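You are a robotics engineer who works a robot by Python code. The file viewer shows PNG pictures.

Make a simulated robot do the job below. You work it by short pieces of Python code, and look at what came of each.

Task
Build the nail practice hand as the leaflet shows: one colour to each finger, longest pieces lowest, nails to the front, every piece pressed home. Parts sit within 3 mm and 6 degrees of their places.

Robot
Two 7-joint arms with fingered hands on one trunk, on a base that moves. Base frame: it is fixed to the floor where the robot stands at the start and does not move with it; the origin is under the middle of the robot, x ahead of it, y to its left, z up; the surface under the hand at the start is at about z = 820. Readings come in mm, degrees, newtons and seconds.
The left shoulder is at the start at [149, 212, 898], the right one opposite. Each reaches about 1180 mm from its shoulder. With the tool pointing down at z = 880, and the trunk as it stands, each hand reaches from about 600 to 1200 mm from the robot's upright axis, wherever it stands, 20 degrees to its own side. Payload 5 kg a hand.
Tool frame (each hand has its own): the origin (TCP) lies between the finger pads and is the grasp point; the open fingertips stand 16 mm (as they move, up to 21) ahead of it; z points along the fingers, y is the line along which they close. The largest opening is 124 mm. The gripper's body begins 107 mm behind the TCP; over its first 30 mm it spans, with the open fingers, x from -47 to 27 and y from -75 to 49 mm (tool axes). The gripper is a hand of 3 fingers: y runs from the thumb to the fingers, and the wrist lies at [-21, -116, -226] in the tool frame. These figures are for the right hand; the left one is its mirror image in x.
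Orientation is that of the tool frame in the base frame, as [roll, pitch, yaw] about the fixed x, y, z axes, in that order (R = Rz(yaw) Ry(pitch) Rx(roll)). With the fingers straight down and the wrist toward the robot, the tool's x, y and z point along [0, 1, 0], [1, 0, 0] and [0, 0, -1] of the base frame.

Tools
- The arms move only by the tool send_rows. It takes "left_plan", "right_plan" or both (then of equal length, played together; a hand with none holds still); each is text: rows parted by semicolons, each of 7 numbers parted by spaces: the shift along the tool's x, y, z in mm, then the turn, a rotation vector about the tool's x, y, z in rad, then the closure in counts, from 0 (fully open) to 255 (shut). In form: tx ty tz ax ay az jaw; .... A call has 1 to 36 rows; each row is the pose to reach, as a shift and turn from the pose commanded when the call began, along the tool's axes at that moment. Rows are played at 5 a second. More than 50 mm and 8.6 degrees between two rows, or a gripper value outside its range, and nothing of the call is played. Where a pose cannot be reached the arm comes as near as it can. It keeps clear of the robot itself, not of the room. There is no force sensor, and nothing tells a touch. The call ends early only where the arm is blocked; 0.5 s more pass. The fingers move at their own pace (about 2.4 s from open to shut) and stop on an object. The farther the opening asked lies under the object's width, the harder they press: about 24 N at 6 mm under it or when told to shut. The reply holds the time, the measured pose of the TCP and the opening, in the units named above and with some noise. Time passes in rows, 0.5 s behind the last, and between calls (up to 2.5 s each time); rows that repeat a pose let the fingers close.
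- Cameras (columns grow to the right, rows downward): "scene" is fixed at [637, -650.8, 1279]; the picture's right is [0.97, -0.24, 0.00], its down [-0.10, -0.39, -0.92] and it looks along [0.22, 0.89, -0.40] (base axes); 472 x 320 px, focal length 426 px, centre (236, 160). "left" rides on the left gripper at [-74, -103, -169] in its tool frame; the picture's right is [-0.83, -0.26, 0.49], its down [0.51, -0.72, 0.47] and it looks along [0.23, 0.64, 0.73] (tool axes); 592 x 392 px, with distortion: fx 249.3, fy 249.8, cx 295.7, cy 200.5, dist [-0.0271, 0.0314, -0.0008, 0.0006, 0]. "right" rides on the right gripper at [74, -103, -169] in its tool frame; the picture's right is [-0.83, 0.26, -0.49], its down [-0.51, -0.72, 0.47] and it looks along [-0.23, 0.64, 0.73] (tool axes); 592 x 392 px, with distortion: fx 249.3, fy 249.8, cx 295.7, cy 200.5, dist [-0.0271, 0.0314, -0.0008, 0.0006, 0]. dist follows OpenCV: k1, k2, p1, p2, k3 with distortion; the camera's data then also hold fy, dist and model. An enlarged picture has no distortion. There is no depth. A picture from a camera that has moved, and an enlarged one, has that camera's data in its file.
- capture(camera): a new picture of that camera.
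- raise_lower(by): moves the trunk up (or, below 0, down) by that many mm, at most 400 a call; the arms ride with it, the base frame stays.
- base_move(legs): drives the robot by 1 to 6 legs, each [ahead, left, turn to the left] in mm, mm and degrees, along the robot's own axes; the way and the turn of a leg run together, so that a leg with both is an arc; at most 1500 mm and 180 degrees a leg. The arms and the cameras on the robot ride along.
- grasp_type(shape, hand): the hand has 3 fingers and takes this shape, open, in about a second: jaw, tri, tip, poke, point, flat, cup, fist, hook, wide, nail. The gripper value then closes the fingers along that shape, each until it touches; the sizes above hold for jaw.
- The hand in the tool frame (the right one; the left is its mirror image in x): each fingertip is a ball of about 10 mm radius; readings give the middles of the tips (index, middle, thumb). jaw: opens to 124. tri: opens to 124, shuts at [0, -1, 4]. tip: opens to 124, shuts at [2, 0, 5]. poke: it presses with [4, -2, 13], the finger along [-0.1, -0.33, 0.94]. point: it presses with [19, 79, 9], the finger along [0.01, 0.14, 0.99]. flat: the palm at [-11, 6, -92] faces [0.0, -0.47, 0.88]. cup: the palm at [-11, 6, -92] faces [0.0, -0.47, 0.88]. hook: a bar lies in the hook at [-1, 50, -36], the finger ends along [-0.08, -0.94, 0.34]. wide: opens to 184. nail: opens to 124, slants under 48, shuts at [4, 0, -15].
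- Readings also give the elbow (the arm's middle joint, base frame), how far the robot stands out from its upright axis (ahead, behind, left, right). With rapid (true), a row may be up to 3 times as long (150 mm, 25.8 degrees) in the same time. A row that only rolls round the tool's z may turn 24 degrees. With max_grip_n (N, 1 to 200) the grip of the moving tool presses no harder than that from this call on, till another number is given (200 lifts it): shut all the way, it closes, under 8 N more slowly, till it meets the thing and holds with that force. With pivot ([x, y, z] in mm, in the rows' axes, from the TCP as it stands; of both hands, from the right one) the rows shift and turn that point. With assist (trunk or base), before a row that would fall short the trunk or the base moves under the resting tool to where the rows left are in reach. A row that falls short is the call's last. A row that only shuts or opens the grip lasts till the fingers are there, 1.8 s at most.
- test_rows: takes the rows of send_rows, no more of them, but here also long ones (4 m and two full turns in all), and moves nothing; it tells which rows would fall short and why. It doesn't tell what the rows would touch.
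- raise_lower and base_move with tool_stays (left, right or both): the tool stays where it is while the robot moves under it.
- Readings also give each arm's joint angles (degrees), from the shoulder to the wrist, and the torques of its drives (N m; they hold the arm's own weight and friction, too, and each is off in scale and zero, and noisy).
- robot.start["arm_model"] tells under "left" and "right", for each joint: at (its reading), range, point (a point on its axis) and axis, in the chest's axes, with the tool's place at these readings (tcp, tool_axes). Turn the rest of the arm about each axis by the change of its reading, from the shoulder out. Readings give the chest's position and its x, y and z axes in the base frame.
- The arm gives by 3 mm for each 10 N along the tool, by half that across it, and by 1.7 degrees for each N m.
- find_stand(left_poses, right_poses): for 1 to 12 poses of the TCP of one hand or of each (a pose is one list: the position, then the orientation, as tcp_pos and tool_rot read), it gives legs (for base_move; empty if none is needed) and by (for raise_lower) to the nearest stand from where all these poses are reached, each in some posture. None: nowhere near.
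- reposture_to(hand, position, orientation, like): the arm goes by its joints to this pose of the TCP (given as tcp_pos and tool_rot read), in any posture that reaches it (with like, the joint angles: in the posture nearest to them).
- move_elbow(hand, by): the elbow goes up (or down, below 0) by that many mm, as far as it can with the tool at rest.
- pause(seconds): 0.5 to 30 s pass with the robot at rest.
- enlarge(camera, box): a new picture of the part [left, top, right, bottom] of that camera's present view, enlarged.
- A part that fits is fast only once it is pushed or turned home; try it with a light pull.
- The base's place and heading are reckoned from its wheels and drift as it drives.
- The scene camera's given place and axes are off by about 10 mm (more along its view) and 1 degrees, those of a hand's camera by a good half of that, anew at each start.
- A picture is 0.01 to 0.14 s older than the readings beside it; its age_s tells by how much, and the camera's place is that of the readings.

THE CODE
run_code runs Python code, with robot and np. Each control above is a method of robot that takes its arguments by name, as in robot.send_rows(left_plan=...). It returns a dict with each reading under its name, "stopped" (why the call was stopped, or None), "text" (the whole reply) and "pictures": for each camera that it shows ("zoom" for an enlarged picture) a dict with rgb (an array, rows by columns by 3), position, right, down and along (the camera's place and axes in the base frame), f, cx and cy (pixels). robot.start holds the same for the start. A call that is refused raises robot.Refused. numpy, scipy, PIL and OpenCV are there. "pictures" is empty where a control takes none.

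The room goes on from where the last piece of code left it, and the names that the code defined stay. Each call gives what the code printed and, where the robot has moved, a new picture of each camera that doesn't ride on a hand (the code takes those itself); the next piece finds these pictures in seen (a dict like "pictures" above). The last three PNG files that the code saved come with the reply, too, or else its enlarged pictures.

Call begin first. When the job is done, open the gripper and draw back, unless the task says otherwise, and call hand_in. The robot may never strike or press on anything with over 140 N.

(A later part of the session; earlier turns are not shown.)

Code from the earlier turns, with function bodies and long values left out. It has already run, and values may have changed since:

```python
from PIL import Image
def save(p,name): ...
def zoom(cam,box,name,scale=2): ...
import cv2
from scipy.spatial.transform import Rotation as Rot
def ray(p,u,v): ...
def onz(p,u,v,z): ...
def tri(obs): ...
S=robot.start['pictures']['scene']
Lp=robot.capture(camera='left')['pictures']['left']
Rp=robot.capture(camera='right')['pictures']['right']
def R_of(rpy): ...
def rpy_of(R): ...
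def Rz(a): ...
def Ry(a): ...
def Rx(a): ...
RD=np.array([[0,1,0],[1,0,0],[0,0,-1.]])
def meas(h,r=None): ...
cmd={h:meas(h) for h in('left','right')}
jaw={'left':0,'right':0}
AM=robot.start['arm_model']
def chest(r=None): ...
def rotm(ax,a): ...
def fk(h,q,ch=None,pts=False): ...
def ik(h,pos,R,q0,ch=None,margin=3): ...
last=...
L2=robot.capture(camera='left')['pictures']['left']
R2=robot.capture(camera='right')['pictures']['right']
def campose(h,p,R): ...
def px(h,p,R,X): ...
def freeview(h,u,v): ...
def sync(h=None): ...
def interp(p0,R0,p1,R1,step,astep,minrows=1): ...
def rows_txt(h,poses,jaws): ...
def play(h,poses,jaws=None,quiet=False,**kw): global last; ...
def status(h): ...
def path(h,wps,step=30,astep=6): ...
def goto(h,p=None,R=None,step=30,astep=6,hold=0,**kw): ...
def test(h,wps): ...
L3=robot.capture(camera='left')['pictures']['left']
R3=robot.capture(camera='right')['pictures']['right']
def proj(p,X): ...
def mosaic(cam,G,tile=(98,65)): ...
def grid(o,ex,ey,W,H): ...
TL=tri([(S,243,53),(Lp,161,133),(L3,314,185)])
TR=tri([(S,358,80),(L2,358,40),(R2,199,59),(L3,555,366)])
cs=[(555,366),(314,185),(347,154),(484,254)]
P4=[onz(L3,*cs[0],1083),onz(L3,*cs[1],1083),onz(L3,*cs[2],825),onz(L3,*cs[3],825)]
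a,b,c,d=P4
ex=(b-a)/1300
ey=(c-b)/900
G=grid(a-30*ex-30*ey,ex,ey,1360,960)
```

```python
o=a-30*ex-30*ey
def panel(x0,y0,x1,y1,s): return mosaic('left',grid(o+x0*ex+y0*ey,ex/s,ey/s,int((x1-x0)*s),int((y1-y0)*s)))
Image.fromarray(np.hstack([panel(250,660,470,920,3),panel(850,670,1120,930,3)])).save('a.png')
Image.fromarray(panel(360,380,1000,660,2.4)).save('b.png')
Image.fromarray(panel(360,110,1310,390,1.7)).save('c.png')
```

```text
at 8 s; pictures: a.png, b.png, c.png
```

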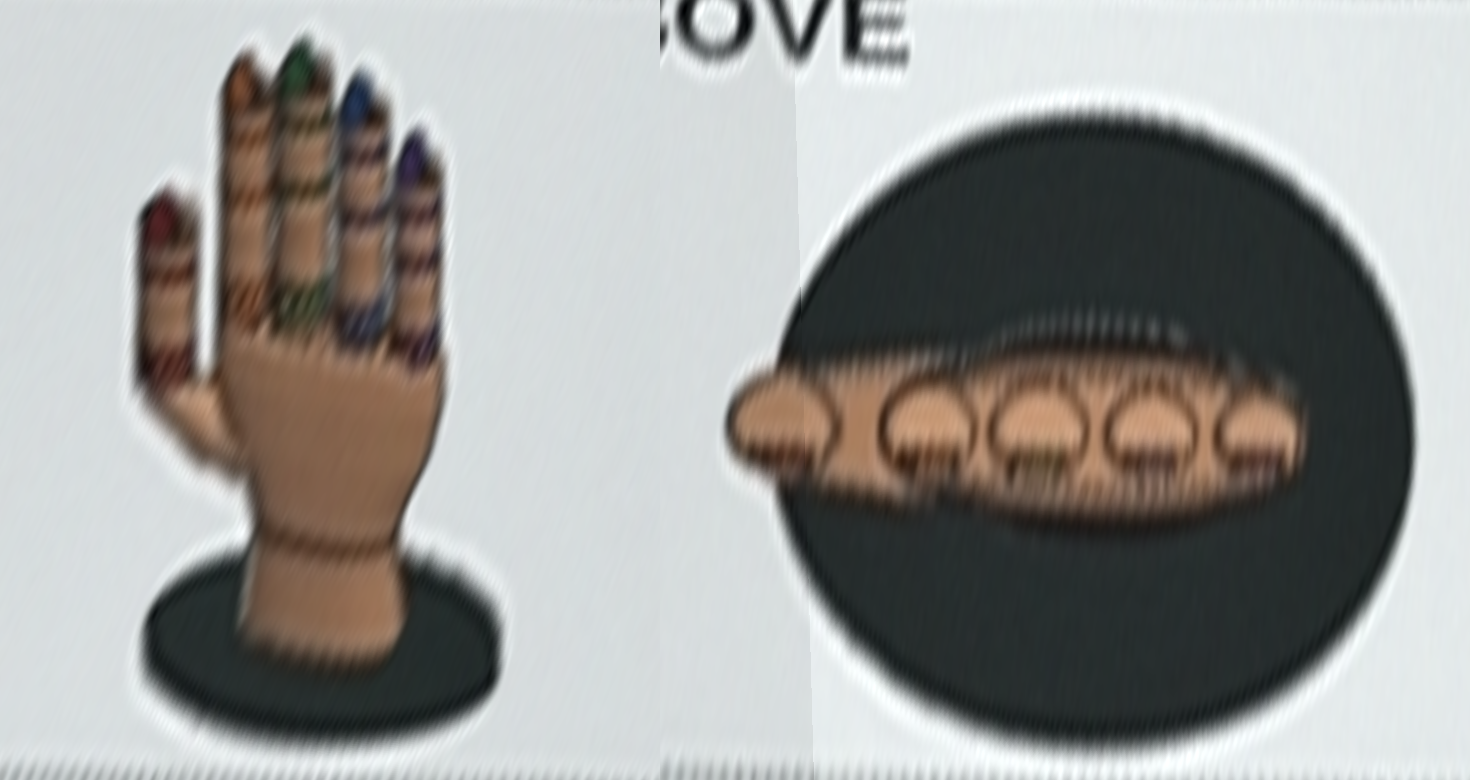

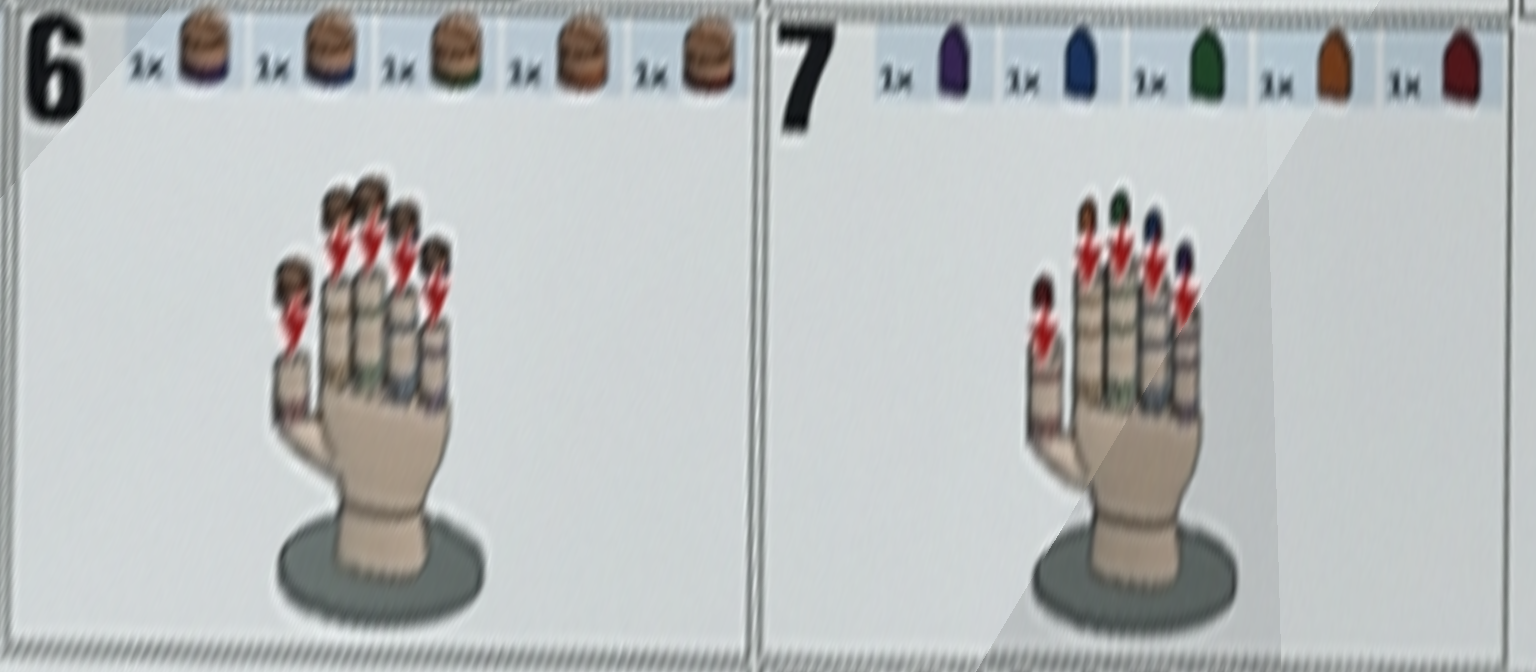

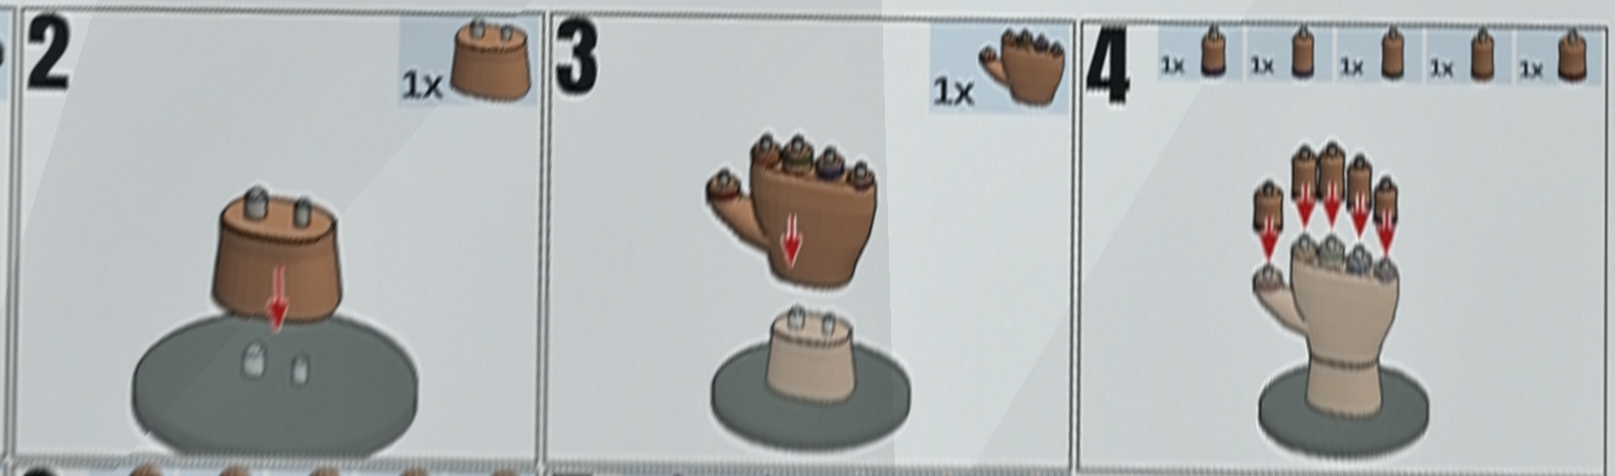

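```python
goto('left',[700,400,1280],Rz(10)@RD,step=30,astep=5,hold=1)
sync('right')
test('right',[([650,-200,1296],Rz(65)@RD)])
goto('right',[650,-200,1296],Rz(65)@RD,hold=2)
R4=robot.capture(camera='right')['pictures']['right'];Image.fromarray(R4['rgb']).resize((1184,784),Image.LANCZOS).save('r.png')
```

```text
left t 11.7 pos [ 696.8  400.8 1280.3] rpy [179.6   0.  100. ] err [-3.2  0.8  0.3] [ 0.07 -0.39  0.  ] w 124.0 q [153.4, 59.6, -66.6, 94.8, 80.2, -107.6, 40.1]
right hand would fall short: row 3 (row 3: joint 6, 7 at its end (1 is at the shoulder); short by 3.0 mm and 10.0 degrees; another posture of the arm reaches the last pose; with assist the robot looks for a place from which the rows are in reach)
right fingertips at the last pose, as now bent (base frame): [[672.0, -132.0, 1292.0], [695.0, -142.0, 1291.0], [620.0, -266.0, 1294.0]]
right t 14.8 pos [ 648.9 -198.6 1295. ] rpy [179.9  -0.2 144.9] err [-1.1  1.4 -1. ] [  0.19   0.12 -10.1 ] w 123.9 q [132.8, 36.5, -30.6, 93.6, -83.4, 115.1, -172.4]
at 15 s; pictures: scene, r.png
```

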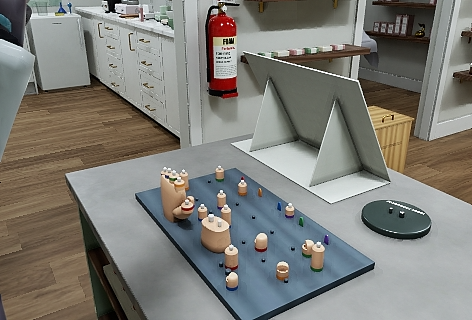

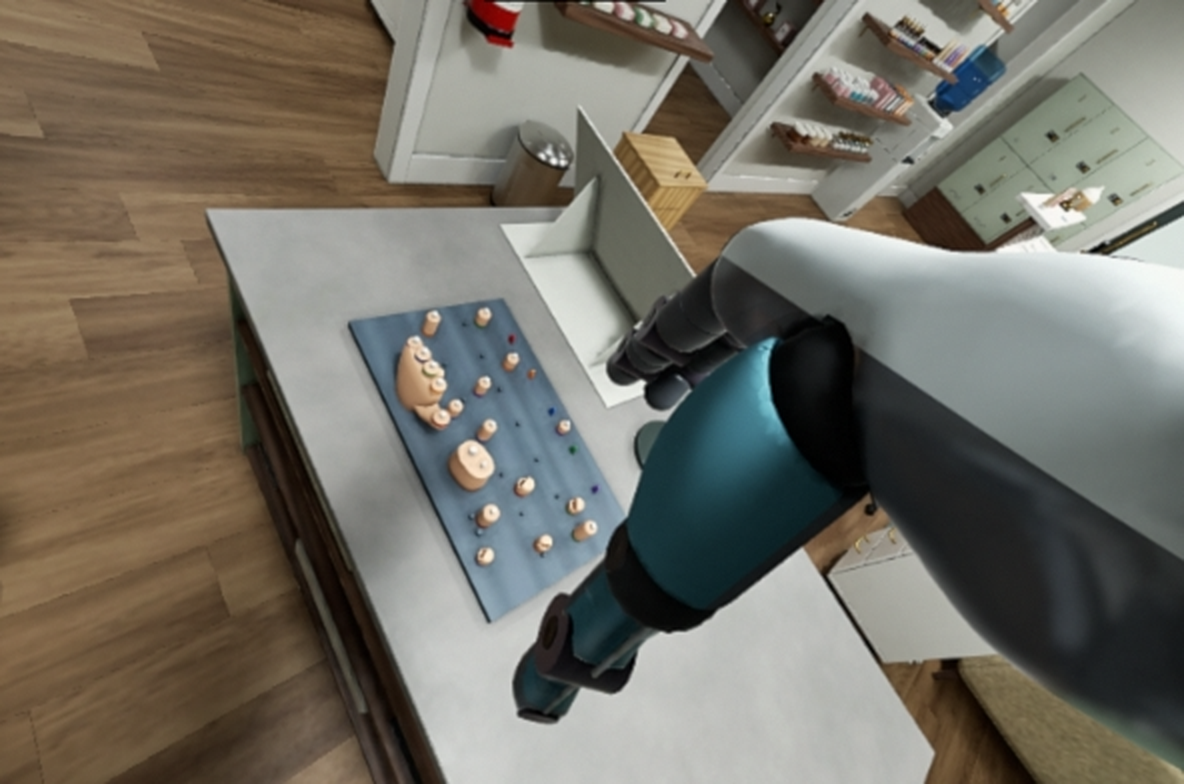

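```python
print(last['text'])
print(onz(R4,0,262,0),onz(R4,0,390,0),onz(R4,125,224,0),onz(R4,180,391,0),onz(R4,103,105,820),onz(R4,222,391,820))
sync('right')
p,R=cmd['right']
test('right',[(p,Ry(25)@Rz(-10)@R)])
```

```text
time_s: 14.8
left_tcp_pos: [696.7, 401.2, 1279.6]
left_tool_rot: [179.8, 0.2, 100.1]
left_grip_width: 124.0
left_shape: jaw
left_fingertips: [[-8.9, 71.4, 3.6], [15.9, 71.5, 4.3], [0.0, -71.8, 2.5]]
left_joint angles: [154.2, 59.6, -67.4, 94.5, 80.7, -107.4, 40.1]
left_joint torques: [30.36, -8.24, 14.07, -6.25, -0.26, 1.59, -0.24]
left_elbow: [338.2, 607.7, 1195.4]
right_tcp_pos: [648.9, -198.6, 1295.0]
right_tool_rot: [179.9, -0.2, 144.9]
right_grip_width: 123.9
right_shape: jaw
right_fingertips: [[8.7, 70.3, 4.4], [-15.9, 71.9, 4.5], [0.6, -71.9, 1.6]]
right_joint angles: [132.8, 36.5, -30.6, 93.6, -83.4, 115.1, -172.4]
right_joint torques: [30.85, -2.53, 10.27, 0.87, -0.02, -0.71, 0.53]
right_elbow: [494.9, -483.3, 1127.8]
right hand out of reach, approached as far as the arm can: row 10 (row 10: joint 6, 7 at its end (1 is at the shoulder); short by 2.0 mm and 4.0 degrees)
right joints allow a turn about the tool's z of: [80.0, 0.0]
trunk travel left (down, up): [-250.0, 313.0]
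robot x, y, heading: [-1.9, 0.2, 0.1]
stands out: [791.0, 300.0, 696.0, 577.0]
chest position: [89.2, 0.4, 1072.0]
chest axes: [[0.7938, 0.0001, -0.6081], [0.0, 1.0, 0.0001], [0.6081, -0.0001, 0.7938]]
[106.48 262.35   0.  ] [ 183.54 -192.73    0.  ] [507.87 403.44   0.  ] [ 714.84 -418.23    0.  ] [469.14 407.27 820.  ] [ 689.01 -347.6   820.  ]
every row is in reach
right fingertips at the last pose, as now bent (base frame): [[687.0, -143.0, 1274.0], [703.0, -160.0, 1265.0], [601.0, -250.0, 1315.0]]
at 15 s; pictures: scene
```

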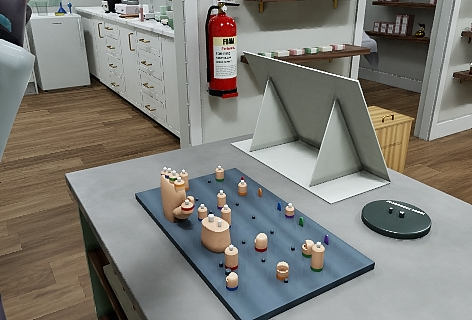

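```python
def play(h,poses,jaws=None,quiet=False,**kw):
    global last
    if jaws is None: jaws=[jaw[h]]*len(poses)
    for i in range(0,len(poses),36):
        ps=poses[i:i+36]; js=jaws[i:i+36]
        r=robot.send_rows(**{h+'_plan':rows_txt(h,ps,js)},**kw); last=r
        jaw[h]=js[-1]
        odd=[l for l in r['text'].split('\n') if not any(l.startswith(s) for s in ('time_s','left_','right_','trunk travel','robot x','stands out','chest '))]
        if odd: print('NOTE',odd)
        if r['stopped'] or any('reach' in l or 'short' in l for l in odd):
            print('STOPPED',r['stopped']); cmd[h]=(np.array(ps[-1][0],float),ps[-1][1]); status(h); sync(h); raise RuntimeError('stopped')
        cmd[h]=(np.array(ps[-1][0],float),ps[-1][1])
    if not quiet: status(h)
    return r
goto('right',p,Ry(25)@Rz(-10)@R,hold=2)
R4=robot.capture(camera='right')['pictures']['right'];Image.fromarray(R4['rgb']).resize((1184,784),Image.LANCZOS).save('r.png')
```

```text
NOTE ["right joints allow a turn about the tool's z of: [50.0, -10.0]"]
right t 16.6 pos [ 648.3 -197.9 1295.4] rpy [-161.9  -17.   132. ] err [-0.6  0.7  0.4] [-0.34 -0.44 -0.05] w 123.9 q [145.3, 39.7, -54.6, 80.5, -65.2, 115.4, -160.3]
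at 17 s; pictures: scene, r.png
```

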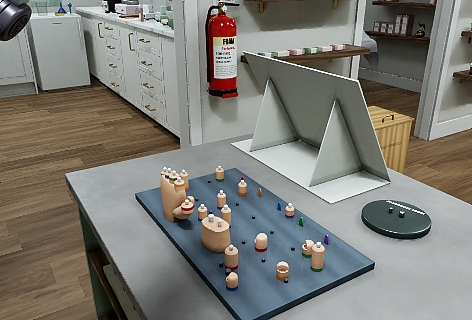

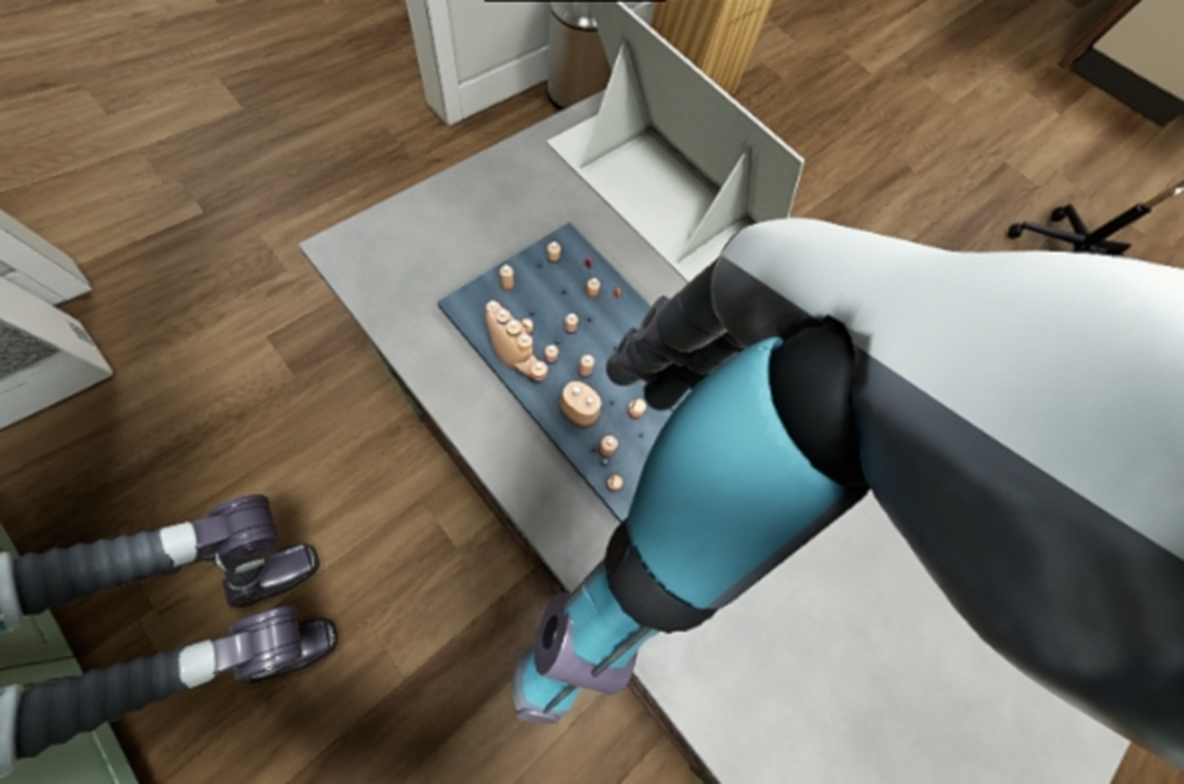

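```python
goto('right',[680,-230,1296],Rz(0)@RD,hold=2)
CH={0:chest(robot.start),150:chest()}
for by,k in((150,300),(150,450)):
    last=robot.raise_lower(by=by,tool_stays='both'); print(last['stopped'],last['chest position'],last['chest axes'],last['stands out'],last['trunk travel left (down, up)']); CH[k]=chest(); status('left');status('right')
```

```text
NOTE ["right joints allow a turn about the tool's z of: [30.0, -40.0]"]
right t 19.4 pos [ 679.8 -229.2 1296.2] rpy [180.    0.2  89.9] err [-0.2  0.8  0.2] [-0.2  0.  -0.1] w 123.9 q [155.6, 48.1, -66.5, 99.0, -93.4, 107.7, -130.9]
None [62.1, 0.6, 1213.4] [[0.8676, 0.0, -0.4973], [0.0, 1.0, -0.0001], [0.4973, 0.0001, 0.8676]] [792.0, 271.0, 726.0, 673.0] [-400.0, 163.0]
left t 22.4 pos [ 697.6  400.7 1279.2] rpy [179.8   0.1 100.2] err [-2.4  0.7 -0.8] [-0.06 -0.21  0.2 ] w 124.0 q [137.9, 67.3, -73.8, 105.5, 78.0, -94.5, 45.0]
right t 22.4 pos [ 679.3 -229.7 1296.3] rpy [-179.9    0.2   89.9] err [-0.7  0.3  0.3] [-0.2  0.1 -0.1] w 123.9 q [139.9, 55.2, -73.3, 110.9, -98.0, 96.1, -126.2]
None [-1.5, 0.1, 1370.1] [[0.9836, 0.0, -0.1802], [0.0, 1.0, 0.0], [0.1802, 0.0, 0.9836]] [792.0, 260.0, 724.0, 675.0] [-550.0, 13.0]
left t 25.3 pos [ 697.1  400.7 1278.7] rpy [180.   -0.1 100.1] err [-2.9  0.7 -1.3] [0.1  0.02 0.1 ] w 124.0 q [113.5, 68.4, -89.2, 106.2, 70.6, -76.5, 49.3]
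right t 25.3 pos [ 679.9 -231.  1296.6] rpy [-179.8    0.1   89.9] err [-0.1 -1.   0.6] [-0.1  0.2 -0.1] w 123.9 q [114.7, 57.2, -88.1, 112.7, -108.1, 79.2, -123.0]
at 25 s; pictures: scene
```

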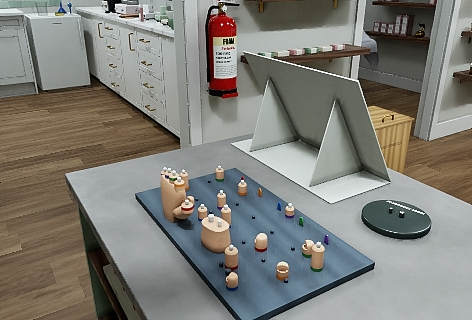

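```python
import time
def fkJ(h,q,ch):
    m=AM[h]; R=ch[1].copy(); t=ch[0].copy(); P=[];A=[]
    for i in range(7):
        ax=AX[h][i];p=PT[h][i]
        P.append(R@p+t);A.append(R@ax)
        Ri=rotm(ax,np.radians(q[i]-m['at'][i]))
        t=R@(p-Ri@p)+t; R=R@Ri
    pos=R@np.array(m['tcp'])+t; Rt=R@np.array(m['tool_axes']).T
    A=np.array(A);P=np.array(P)
    J=np.vstack([np.cross(A,pos-P).T,300*A.T])*np.pi/180
    return pos,Rt,J,P
AX={h:[np.array(a)/np.linalg.norm(a) for a in AM[h]['axis']] for h in AM};PT={h:np.array(AM[h]['point']) for h in AM}
def ik(h,pos,R,q0,ch=None,margin=3,it=60):
    ch=ch or chest(); rg=np.array(AM[h]['range']); lo=rg[:,0]+margin; hi=rg[:,1]-margin
    q=np.clip(np.array(q0,float),lo,hi)
    for k in range(it):
        p,Rt,J,P=fkJ(h,q,ch); e=np.r_[pos-p,300*Rot.from_matrix(R@Rt.T).as_rotvec()]
        if np.linalg.norm(e)<0.3: break
        e=e*min(1,150/np.linalg.norm(e)); act=np.ones(7,bool)
        for _ in range(3):
            Ja=J*act; dq=Ja.T@np.linalg.solve(Ja@Ja.T+0.3*np.eye(6),e)
            bad=((q>=hi)&(dq>0))|((q<=lo)&(dq<0))
            if not bad.any(): break
            act&=~bad
        q=np.clip(q+dq,lo,hi)
    p,Rt,J,P=fkJ(h,q,ch); return q,np.linalg.norm(np.r_[pos-p,300*Rot.from_matrix(R@Rt.T).as_rotvec()])
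def yawrange(h,pos,ch):
    q0,e=ik(h,np.array(pos,float),RD,last[h+'_joint angles'],ch)
    if e>1: return None
    out=[]
    for s in(-1,1):
        q=q0;y=0
        while abs(y)<180:
            q,e=ik(h,np.array(pos,float),Rz(y+10*s)@RD,q,ch,it=25)
            if e>1:break
            y+=10*s
        out.append(y)
    return tuple(out)
t0=time.time()
for k in(150,300,450):
  for z in(850,1100):
    print('trunk',k,'z',z)
    for y in(-300,-100,150,300):
        print('  y',y,[yawrange('right',[x,y,z],CH[k]) for x in(400,500,600,700,800,900,1000)])
print(time.time()-t0)
```

```text
trunk 150 z 850
  y -300 [None, None, (-180, 30), (-180, 30), (-180, 30), (-150, 20), (-110, 10)]
  y -100 [None, None, (-180, 60), (-180, 50), (-180, 40), (-140, 30), (-100, 20)]
  y 150 [(-180, 0), (-180, 80), (-180, 70), (-180, 60), (-180, 50), (-90, 40), (-50, 30)]
  y 300 [(-30, 100), (-180, 90), (-80, 80), (-70, 70), (-60, 60), (-30, 50), None]
trunk 150 z 1100
  y -300 [None, (-30, 50), (-40, 40), (-60, 30), (-80, 20), (-110, 20), (-90, 10)]
  y -100 [None, (-30, 80), (-40, 60), (-60, 50), (-80, 40), (-100, 30), (-80, 20)]
  y 150 [(-30, 100), (-40, 90), (-50, 70), (-70, 60), (-80, 50), (-70, 40), (-30, 20)]
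  y 300 [(-20, 100), (-40, 90), (-50, 80), (-60, 60), (-40, 50), (-20, 40), None]
trunk 300 z 850
  y -300 [None, None, (-180, 30), (-180, 30), (-180, 30), (-150, 20), (-90, 10)]
  y -100 [None, None, (-180, 60), (-180, 50), (-180, 40), (-130, 30), (-80, 20)]
  y 150 [(-180, 150), (-180, 110), (-180, 80), (-180, 60), (-120, 50), (-70, 40), (-30, 30)]
  y 300 [(-30, 100), (-80, 90), (-80, 80), (-70, 70), (-50, 50), (-20, 40), None]
trunk 300 z 1100
  y -300 [None, None, (-180, 30), (-180, 30), (-160, 20), (-130, 20), (-90, 10)]
  y -100 [None, None, (-180, 50), (-180, 50), (-180, 40), (-120, 30), (-80, 20)]
  y 150 [(-180, 90), (-180, 80), (-180, 70), (-180, 60), (-100, 50), (-70, 40), (-30, 30)]
  y 300 [(-70, 100), (-180, 80), (-80, 70), (-60, 60), (-50, 50), (-20, 40), None]
trunk 450 z 850
  y -300 [None, (0, 50), (-180, 40), (-180, 30), (-150, 20), (-90, 10), None]
  y -100 [None, (-180, 0), (-180, 60), (-180, 50), (-130, 40), (-80, 20), (-20, 0)]
  y 150 [(-180, 100), (-180, 90), (-180, 70), (-120, 60), (-70, 50), (-30, 30), None]
  y 300 [(-70, 120), (-80, 100), (-60, 70), (-40, 60), (-20, 40), None, None]
trunk 450 z 1100
  y -300 [None, (-10, 30), (-180, 30), (-180, 30), (-180, 20), (-120, 10), (-70, 0)]
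  y -100 [None, (-180, 60), (-180, 50), (-180, 40), (-180, 40), (-100, 30), (-50, 10)]
  y 150 [(-180, 90), (-180, 80), (-180, 70), (-180, 60), (-90, 50), (-50, 30), None]
  y 300 [(-70, 90), (-80, 80), (-70, 70), (-60, 60), (-30, 50), (0, 30), None]
14.603962421417236
at 25 s; pictures: none, as the robot has not moved
```

```python
print('green cab floor',onz(R2,398,340,0),onz(R2,410,390,0),'tri',tri([(Rp,428,282),(R2,394,312)]),tri([(Rp,388,137),(R2,378,113)]))
print('behind',onz(R4,68,391,0),onz(R4,35,320,0),onz(R4,55,187,0),onz(R4,45,145,0),'toe',onz(R4,168,317,0),onz(R4,159,277,0))
print('table',onz(R4,150,122,820),onz(R4,360,391,820))
for (u,v) in ((35,77),(258,160),(246,252)): print(onz(Rp,u,v,832))
```

```text
green cab floor [ 1171.86 -1712.7      0.  ] [  897.07 -1819.36     0.  ] tri (array([ 823.24, -603.1 ,  984.71]), [27.4, 27.4]) (array([ 133.19,   36.94, 1571.32]), [66.5, 66.5])
behind [-329.26 -220.05    0.  ] [-426.65  142.32    0.  ] [-276.66  842.01    0.  ] [-289.88 1150.52    0.  ] toe [ 121.75 -106.22    0.  ] [128.16 109.92   0.  ]
table [473.94 398.25 820.  ] [ 739.12 -501.68  820.  ]
[888.73 292.85 832.  ]
[1019.85 -139.46  832.  ]
[ 772.35 -212.95  832.  ]
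at 25 s; pictures: none, as the robot has not moved
```

```python
last=robot.raise_lower(by=-150,tool_stays='both'); print(last['stopped'])
last=robot.base_move(legs=[[183,-153,0],[0,0,16.7]]); print(last['text']); sync()
L5=robot.capture(camera='left')['pictures']['left'];save(L5,'l.png')
R5=robot.capture(camera='right')['pictures']['right'];save(R5,'r.png')
```

```text
None
time_s: 31.6
left_tcp_pos: [731.1, 443.8, 1278.7]
left_tool_rot: [-179.9, -0.1, 117.5]
left_grip_width: 124.0
left_shape: jaw
left_fingertips: [[-8.9, 71.4, 3.6], [15.9, 71.5, 4.3], [0.0, -71.8, 2.5]]
left_joint angles: [137.1, 67.3, -73.5, 105.6, 77.9, -94.5, 45.1]
left_joint torques: [29.5, -4.28, 17.37, -6.56, -0.27, 1.41, -0.24]
left_elbow: [259.7, 546.6, 1279.1]
right_tcp_pos: [902.3, -163.8, 1297.4]
right_tool_rot: [180.0, 0.2, 107.3]
right_grip_width: 123.9
right_shape: jaw
right_fingertips: [[8.7, 70.3, 4.4], [-15.9, 71.9, 4.5], [0.6, -71.9, 1.6]]
right_joint angles: [139.2, 55.3, -73.0, 111.1, -98.5, 96.0, -126.2]
right_joint torques: [27.1, -6.84, 16.64, -2.45, -0.69, -0.29, 0.6]
right_elbow: [699.3, -597.1, 1315.9]
trunk travel left (down, up): [-402.0, 162.0]
robot x, y, heading: [186.4, -148.1, 17.7]
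stands out: [792.0, 270.0, 726.0, 674.0]
chest position: [243.3, -129.7, 1217.5]
chest axes: [[0.8296, 0.2603, -0.494], [-0.2992, 0.9542, 0.0002], [0.4714, 0.1476, 0.8695]]
at 32 s; pictures: scene, l.png, r.png
```

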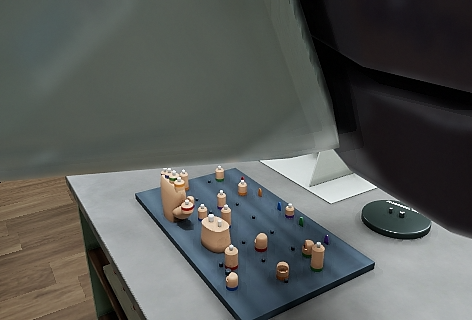

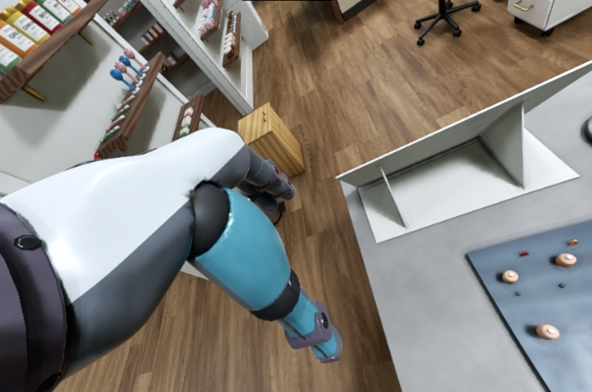

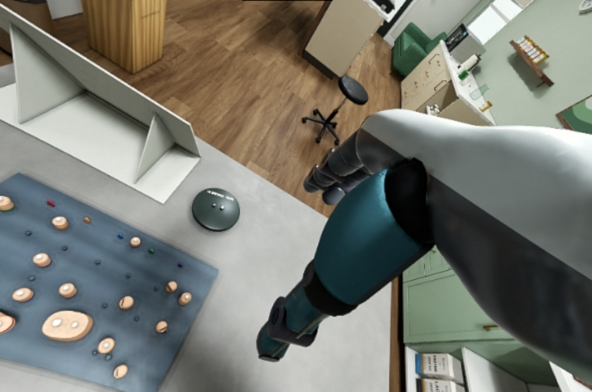

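```python
TH=16.7; RT=Rz(TH)
def W(n,s,z): return RT@np.array([n,s,z],float)
def Tf(X): return np.asarray(X)@RT
def RDy(yaw=0): return Rz(TH+yaw)@RD
def play(h,poses,jaws=None,quiet=False,**kw):
    global last
    if jaws is None: jaws=[jaw[h]]*len(poses)
    for i in range(0,len(poses),36):
        ps=poses[i:i+36]; js=jaws[i:i+36]
        r=robot.send_rows(**{h+'_plan':rows_txt(h,ps,js)},**kw); last=r
        jaw[h]=js[-1]
        odd=[l for l in r['text'].split('\n') if 'joints allow' not in l and not any(l.startswith(s) for s in ('time_s','left_','right_','trunk travel','robot x','stands out','chest '))]
        if odd: print('NOTE',odd)
        cmd[h]=(np.array(ps[-1][0],float),ps[-1][1])
        if r['stopped'] or any('reach' in l or 'short' in l for l in odd):
            print('STOPPED',r['stopped']); status(h); sync(h); raise RuntimeError('stopped')
    if not quiet: status(h)
    return r
def status(h):
    p,R=meas(h); print(h,'t',last['time_s'],'T',Tf(p),'rpyT',rpy_of(RT.T@R@RD.T),'err',Tf(p-cmd[h][0]),Tf(np.degrees(Rot.from_matrix(R@cmd[h][1].T).as_rotvec())),'w',last[h+'_grip_width'],'q',last[h+'_joint angles'])
np.set_printoptions(precision=2,suppress=True,linewidth=200)
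status('left');status('right')
goto('right',W(850,-330,1080),RDy(0),hold=2)
goto('left',W(720,0,1100),Rz(TH-20)@RD,hold=2)
L5=robot.capture(camera='left')['pictures']['left'];save(L5,'l.png')
R5=robot.capture(camera='right')['pictures']['right'];save(R5,'r.png')
```

```text
left t 31.6 T [ 827.79  214.99 1278.7 ] rpyT [ 0.1  0.1 10.8] err [0. 0. 0.] [0. 0. 0.] w 124.0 q [137.1, 67.3, -73.5, 105.6, 77.9, -94.5, 45.1]
right t 31.6 T [ 817.17 -416.18 1297.4 ] rpyT [-0.2  0.   0.6] err [0. 0. 0.] [0. 0. 0.] w 123.9 q [139.2, 55.3, -73.0, 111.1, -98.5, 96.0, -126.2]
right t 33.9 T [ 849.87 -331.92 1077.8 ] rpyT [ 0.1 -0.2 -0.1] err [-0.13 -1.92 -2.2 ] [ 0.1 -0.2 -0.1] w 123.9 q [123.3, 50.8, -82.4, 118.8, -117.2, 84.3, -111.3]
left t 37.3 T [ 718.5     0.34 1103.5 ] rpyT [ -0.    0.  -19.8] err [-1.5   0.34  3.5 ] [0.  0.  0.2] w 124.0 q [123.4, 66.8, -76.7, 134.0, 75.7, -76.0, 48.9]
at 37 s; pictures: scene, l.png, r.png
```

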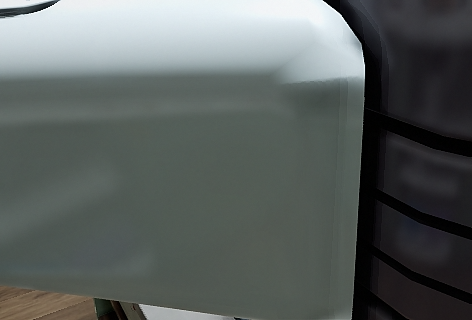

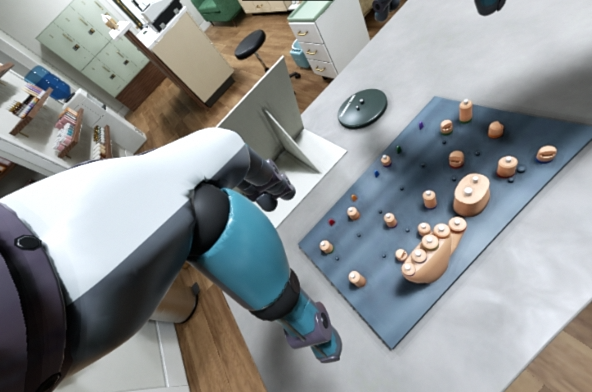

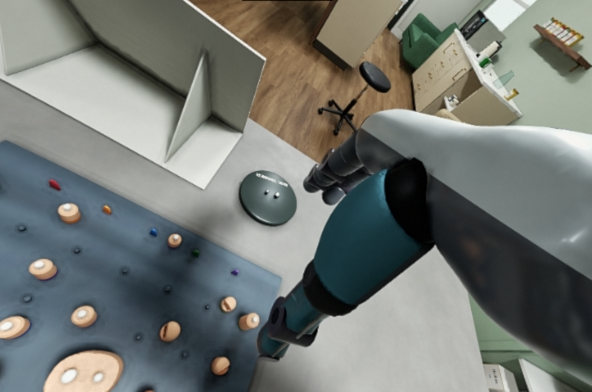

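```python
def pause(s=0.5):
    global last
    last=robot.pause(seconds=s); return last
def shape(h,s):
    global last
    last=robot.grasp_type(shape=s,hand=h); jaw[h]=0; return last
def grip(h,j,n=1,**kw):
    return play(h,[cmd[h]]*n,[j]*n,quiet=True,**kw)
for i in range(3): pause(1); status('left');status('right')
ims=[]
for s in('jaw','tri','tip','nail'):
    shape('right',s); row=[]
    for j in(120,190,220,255):
        grip('right',j,2); print(s,j,last['right_grip_width'],last['right_fingertips'])
        if j in(190,255):
            z=robot.enlarge(camera='right',box=[230,150,410,310])['pictures']['zoom']; row.append(cv2.resize(z['rgb'],(z['rgb'].shape[1]*392//z['rgb'].shape[0],392)))
    ims.append(np.vstack(row))
Image.fromarray(np.hstack(ims)).save('a.png')
status('right')
```

```text
left t 38.3 T [ 718.44    0.47 1103.3 ] rpyT [ -0.    0.  -19.8] err [-1.56  0.47  3.3 ] [0.  0.  0.2] w 124.0 q [123.4, 66.8, -76.7, 134.0, 75.8, -76.1, 48.9]
right t 38.3 T [ 851.35 -332.88 1077.7 ] rpyT [ 0.1 -0.1 -0.1] err [ 1.35 -2.88 -2.3 ] [ 0.1 -0.1 -0.1] w 123.9 q [123.6, 50.9, -83.1, 118.8, -117.1, 83.9, -111.1]
left t 39.3 T [ 718.44    0.47 1103.3 ] rpyT [ -0.    0.  -19.8] err [-1.56  0.47  3.3 ] [0.  0.  0.2] w 124.0 q [123.4, 66.8, -76.7, 134.0, 75.8, -76.1, 48.9]
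right t 39.3 T [ 851.35 -332.88 1077.7 ] rpyT [ 0.1 -0.1 -0.1] err [ 1.35 -2.88 -2.3 ] [ 0.1 -0.1 -0.1] w 123.9 q [123.6, 50.9, -83.1, 118.8, -117.1, 83.9, -111.1]
left t 40.3 T [ 718.44    0.47 1103.3 ] rpyT [ -0.    0.  -19.8] err [-1.56  0.47  3.3 ] [0.  0.  0.2] w 124.0 q [123.4, 66.8, -76.7, 134.0, 75.8, -76.1, 48.9]
right t 40.3 T [ 851.35 -332.88 1077.7 ] rpyT [ 0.1 -0.1 -0.1] err [ 1.35 -2.88 -2.3 ] [ 0.1 -0.1 -0.1] w 123.9 q [123.6, 50.9, -83.1, 118.8, -117.1, 83.9, -111.1]
jaw 120 63.5 [[7.3, 42.4, 5.1], [-15.3, 43.0, 5.1], [0.3, -43.2, 3.8]]
jaw 190 30.8 [[7.7, 24.7, 5.3], [-15.1, 25.0, 4.9], [-0.4, -26.2, 4.4]]
jaw 220 16.7 [[8.0, 16.5, 5.3], [-16.5, 18.5, 4.6], [0.0, -18.0, 2.9]]
jaw 255 0.0 [[8.2, 7.8, 5.8], [-15.2, 2.0, 3.2], [-1.4, -4.9, 2.2]]
tri 120 66.1 [[11.7, 43.4, 5.0], [-11.7, 42.5, 5.3], [-0.6, -42.7, 4.3]]
tri 190 32.0 [[12.0, 24.4, 5.5], [-12.4, 25.2, 5.0], [0.2, -27.3, 3.4]]
tri 220 15.2 [[12.9, 17.9, 6.0], [-11.6, 18.3, 5.6], [0.2, -19.4, 3.7]]
tri 255 0.0 [[13.0, 4.4, 5.3], [-10.7, 4.5, 4.7], [0.8, -4.4, 2.1]]
tip 120 64.3 [[-0.4, 41.4, 5.0], [-12.6, -5.3, -56.5], [0.1, -43.5, 4.3]]
tip 190 29.2 [[2.2, 25.6, 4.5], [-13.0, -3.8, -56.2], [-0.1, -27.1, 2.8]]
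tip 220 17.3 [[2.2, 17.8, 4.8], [-14.0, -4.1, -56.7], [0.0, -18.3, 3.5]]
tip 255 0.1 [[3.8, 5.2, 5.1], [-13.3, -4.5, -60.9], [-1.3, -7.7, 2.6]]
nail 120 68.3 [[2.7, 27.5, -0.8], [-12.6, -5.4, -60.2], [1.1, -29.6, 0.7]]
nail 190 31.2 [[3.1, 24.9, -14.8], [-13.0, -4.3, -57.7], [2.8, -26.8, -16.1]]
nail 220 16.8 [[5.3, 17.3, -15.3], [-13.0, -4.3, -57.7], [2.9, -19.8, -17.1]]
nail 255 0.2 [[7.2, 6.3, -14.1], [-13.1, -5.9, -60.3], [3.3, -9.1, -17.4]]
right t 69.3 T [ 851.35 -332.88 1077.7 ] rpyT [ 0.1 -0.1 -0.1] err [ 1.35 -2.88 -2.3 ] [ 0.1 -0.1 -0.1] w 0.2 q [123.6, 50.9, -83.1, 118.8, -117.1, 83.9, -111.1]
at 69 s; pictures: scene
```

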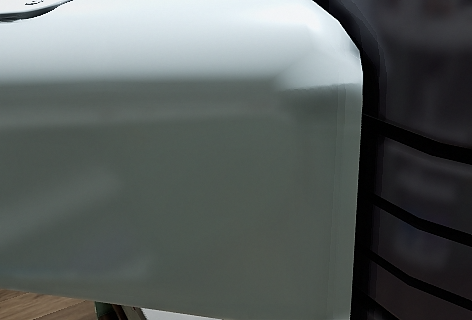

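View /workdir/runs/start0/a.png

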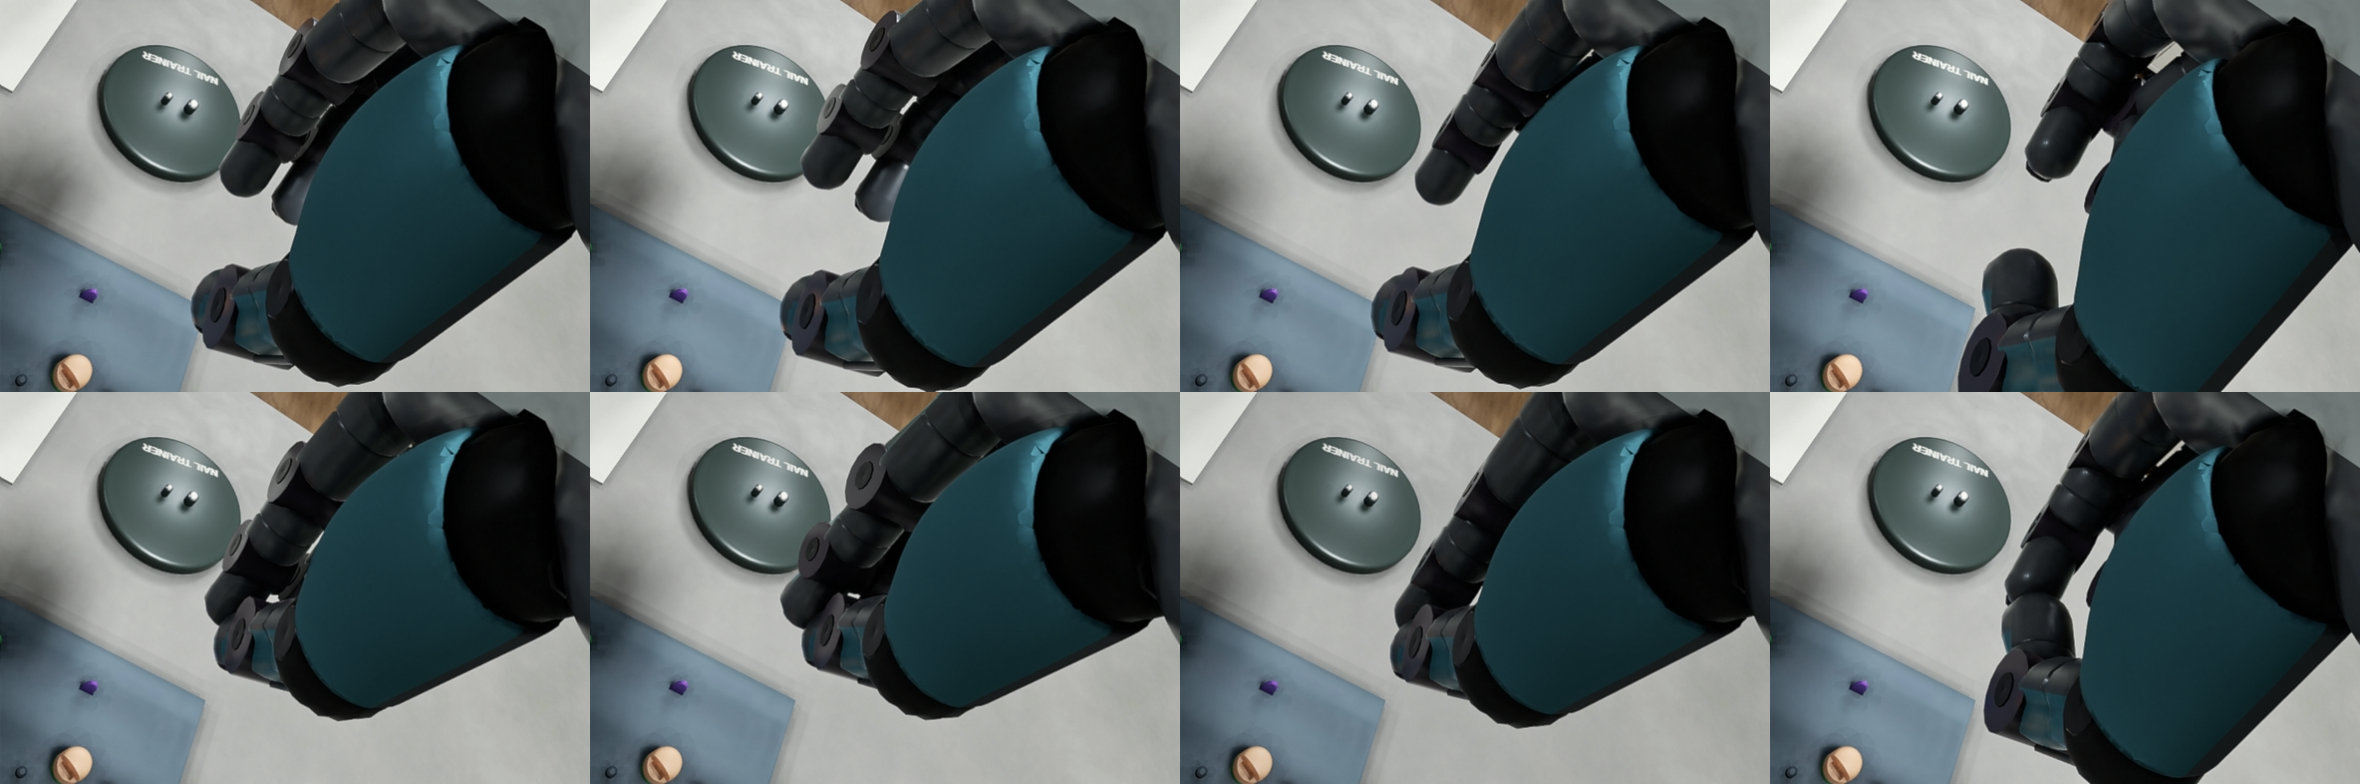

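```python
shape('right','tip'); grip('right',150,1)
goto('right',W(720,-380,1080),RDy(10),hold=3)
R5=robot.capture(camera='right')['pictures']['right'];L5=robot.capture(camera='left')['pictures']['left']
def ortho(cam,z,n0,n1,s0,s1,res):
    G=grid(W(n1,s1,z),W(0,-res,0),W(-res,0,0),int((s1-s0)/res),int((n1-n0)/res)); return mosaic(cam,G,tile=(196,130))
Image.fromarray(ortho('right',832,660,1160,-460,60,0.5)).save('a.png')
Image.fromarray(ortho('left',832,660,1160,-460,60,0.5)).save('b.png')
```

```text
right t 74.1 T [ 721.   -378.66 1076.8 ] rpyT [-0.1 -0.3 10. ] err [ 1.    1.34 -3.2 ] [-0.05 -0.31  0.  ] w 48.9 q [122.0, 66.4, -79.6, 137.0, -112.4, 80.3, -117.3]
at 74 s; pictures: scene, a.png, b.png
```

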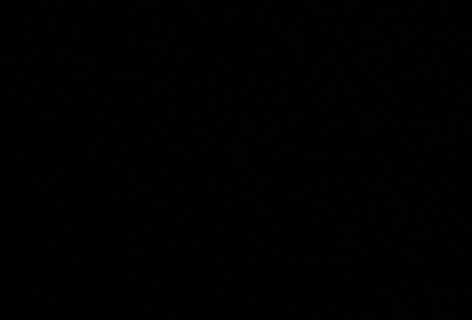

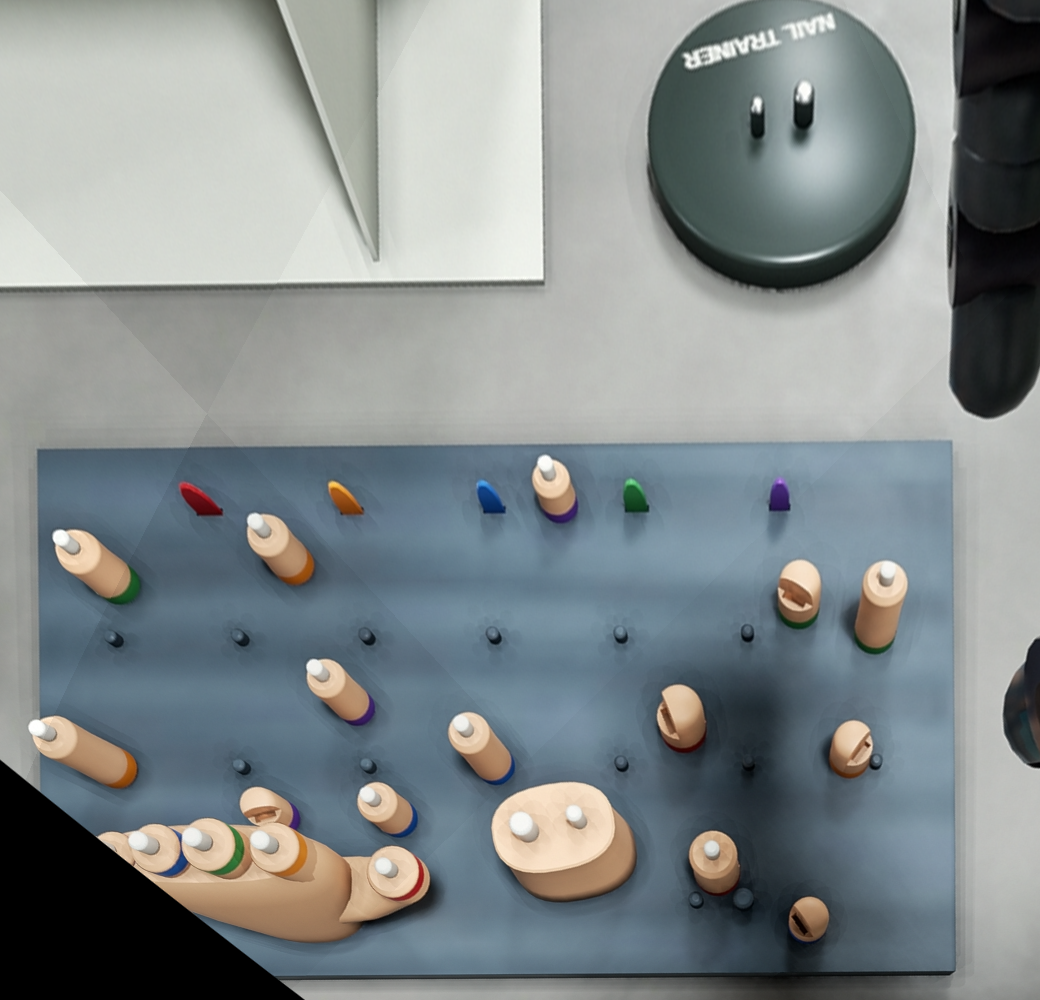

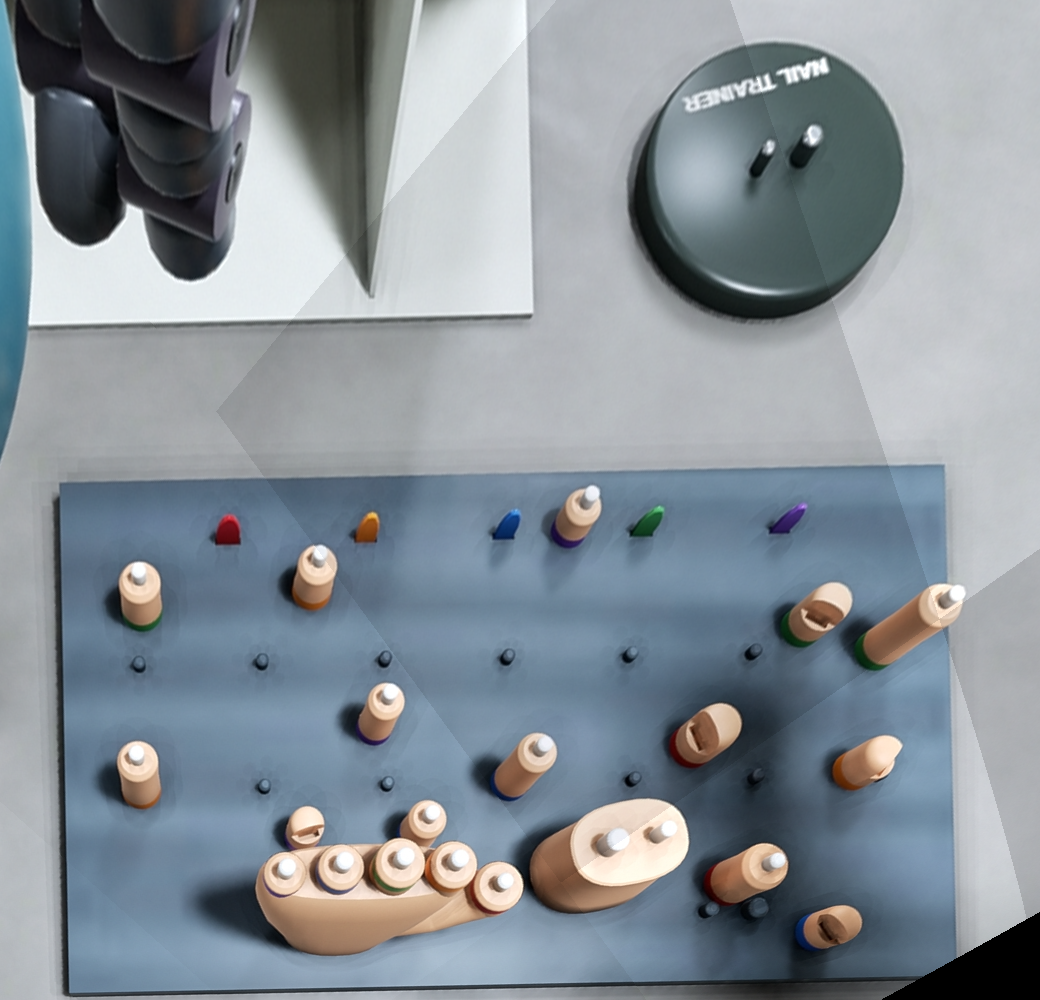

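```python
def op(u,v): return W(1160-0.5*v,60-0.5*u,832)
def tri2(lines):
    A=np.zeros((3,3));b=np.zeros(3);L=[]
    for o,d in lines:
        d=d/np.linalg.norm(d);M=np.eye(3)-np.outer(d,d);A+=M;b+=M@o;L.append((o,M))
    X=np.linalg.solve(A,b); return X,np.array([np.linalg.norm(M@(X-o)) for o,M in L])
raw=dict(green2=((66,542),(139,576)),orange2=((260,526),(319,557)),purple2=((547,468),(590,497)),green1=((886,574),(953,597)),
purple1=((319,671),(388,694)),orange1=((44,731),(136,755)),blue1=((465,725),(541,746)),blue2=((371,795),(429,815)),red1=((711,850),(774,862)),
wbig=((524,827),(613,842)),wsmall=((576,817),(663,832)),pred=((386,868),(503,884)),porange=((264,843),(456,860)),pgreen=((197,840),(403,858)),pblue=((143,843),(342,862)),
pegA=((115,639),(139,664)),pegB=((240,637),(262,661)),pegC=((367,636),(385,659)),pegD=((493,635),(507,656)),pegE=((620,634),(630,654)),pegF=((747,633),(753,652)),
pegG=((242,766),(264,787)),pegH=((368,765),(387,784)),pegI=((622,763),(633,779)),pegJ=((749,763),(756,776)),
dbig=((804,92),(813,135)),dsmall=((758,104),(768,147)),
tred=((680,705),(720,722)),tgreen=((800,580),(832,600)),torange=((853,740),(882,753)),tblue=((810,915),(842,922)),tpurple=((257,803),(306,824)),
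nred=((186,485),(229,517)),norange=((335,484),(372,515)),nblue=((483,483),(516,512)),ngreen=((633,481),(660,509)),npurple=((780,481),(803,506)))
F={}
for k,(r_,l_) in raw.items():
    X,e=tri2([(R5['position'],op(*r_)-R5['position']),(L5['position'],op(*l_)-L5['position'])]); F[k]=X; print(k,Tf(X),e)
```

```text
green2 [852.05 -12.24 875.47] [6.01 6.01]
orange2 [863.76 -94.77 869.76] [5.51 5.51]
purple2 [ 895.37 -222.46  863.39] [5.06 5.06]
green1 [ 836.43 -375.62  881.55] [3.9 3.9]
purple1 [ 796.12 -124.63  876.53] [4.34 4.34]
orange1 [764.51 -11.46 886.87] [4.57 4.57]
blue1 [ 769.96 -191.39  881.99] [4.02 4.02]
blue2 [ 743.48 -144.59  870.46] [4.19 4.19]
red1 [ 718.75 -298.66  875.57] [2.56 2.56]
wbig [ 723.78 -219.37  889.59] [3.01 3.01]
wsmall [ 728.34 -241.54  888.9 ] [2.99 2.99]
pred [ 701.94 -166.5   903.42] [3.22 3.22]
porange [ 701.77 -136.64  936.94] [3. 3.]
pgreen [ 701.14 -115.2   941.98] [3.11 3.11]
pblue [700.89 -92.86 938.57] [3.34 3.34]
pegA [826.39 -10.48 846.36] [5.22 5.22]
pegB [827.71 -70.3  846.16] [5. 5.]
pegC [ 829.31 -130.48  844.56] [4.81 4.81]
pegD [ 831.27 -190.61  842.79] [4.41 4.41]
pegE [ 833.03 -251.79  840.92] [4.23 4.23]
pegF [ 834.88 -313.56  838.92] [4.04 4.04]
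pegG [765.97 -71.11 846.47] [4.67 4.67]
pegH [ 767.43 -131.04  845.27] [4.24 4.24]
pegI [ 770.82 -252.75  841.07] [3.6 3.6]
pegJ [ 772.59 -314.61  838.54] [2.95 2.95]
dbig [1086.22 -340.6   846.28] [6.52 6.52]
dsmall [1080.59 -318.66  846.14] [6.58 6.58]
tred [ 789.33 -283.27  861.51] [3.43 3.43]
tgreen [ 849.03 -338.83  857.86] [3.79 3.79]
torange [ 776.88 -364.05  854.8 ] [2.73 2.73]
tblue [ 695.32 -343.87  855.53] [1.65 1.65]
tpurple [741.87 -89.13 864.08] [4.52 4.52]
nred [890.07 -53.86 858.84] [5.82 5.82]
norange [ 892.17 -121.92  856.91] [5.67 5.67]
nblue [ 893.71 -190.59  856.09] [5.3 5.3]
ngreen [ 896.5  -260.3   853.88] [5.15 5.15]
npurple [ 898.23 -329.45  852.51] [4.6 4.6]
at 74 s; pictures: none, as the robot has not moved
```

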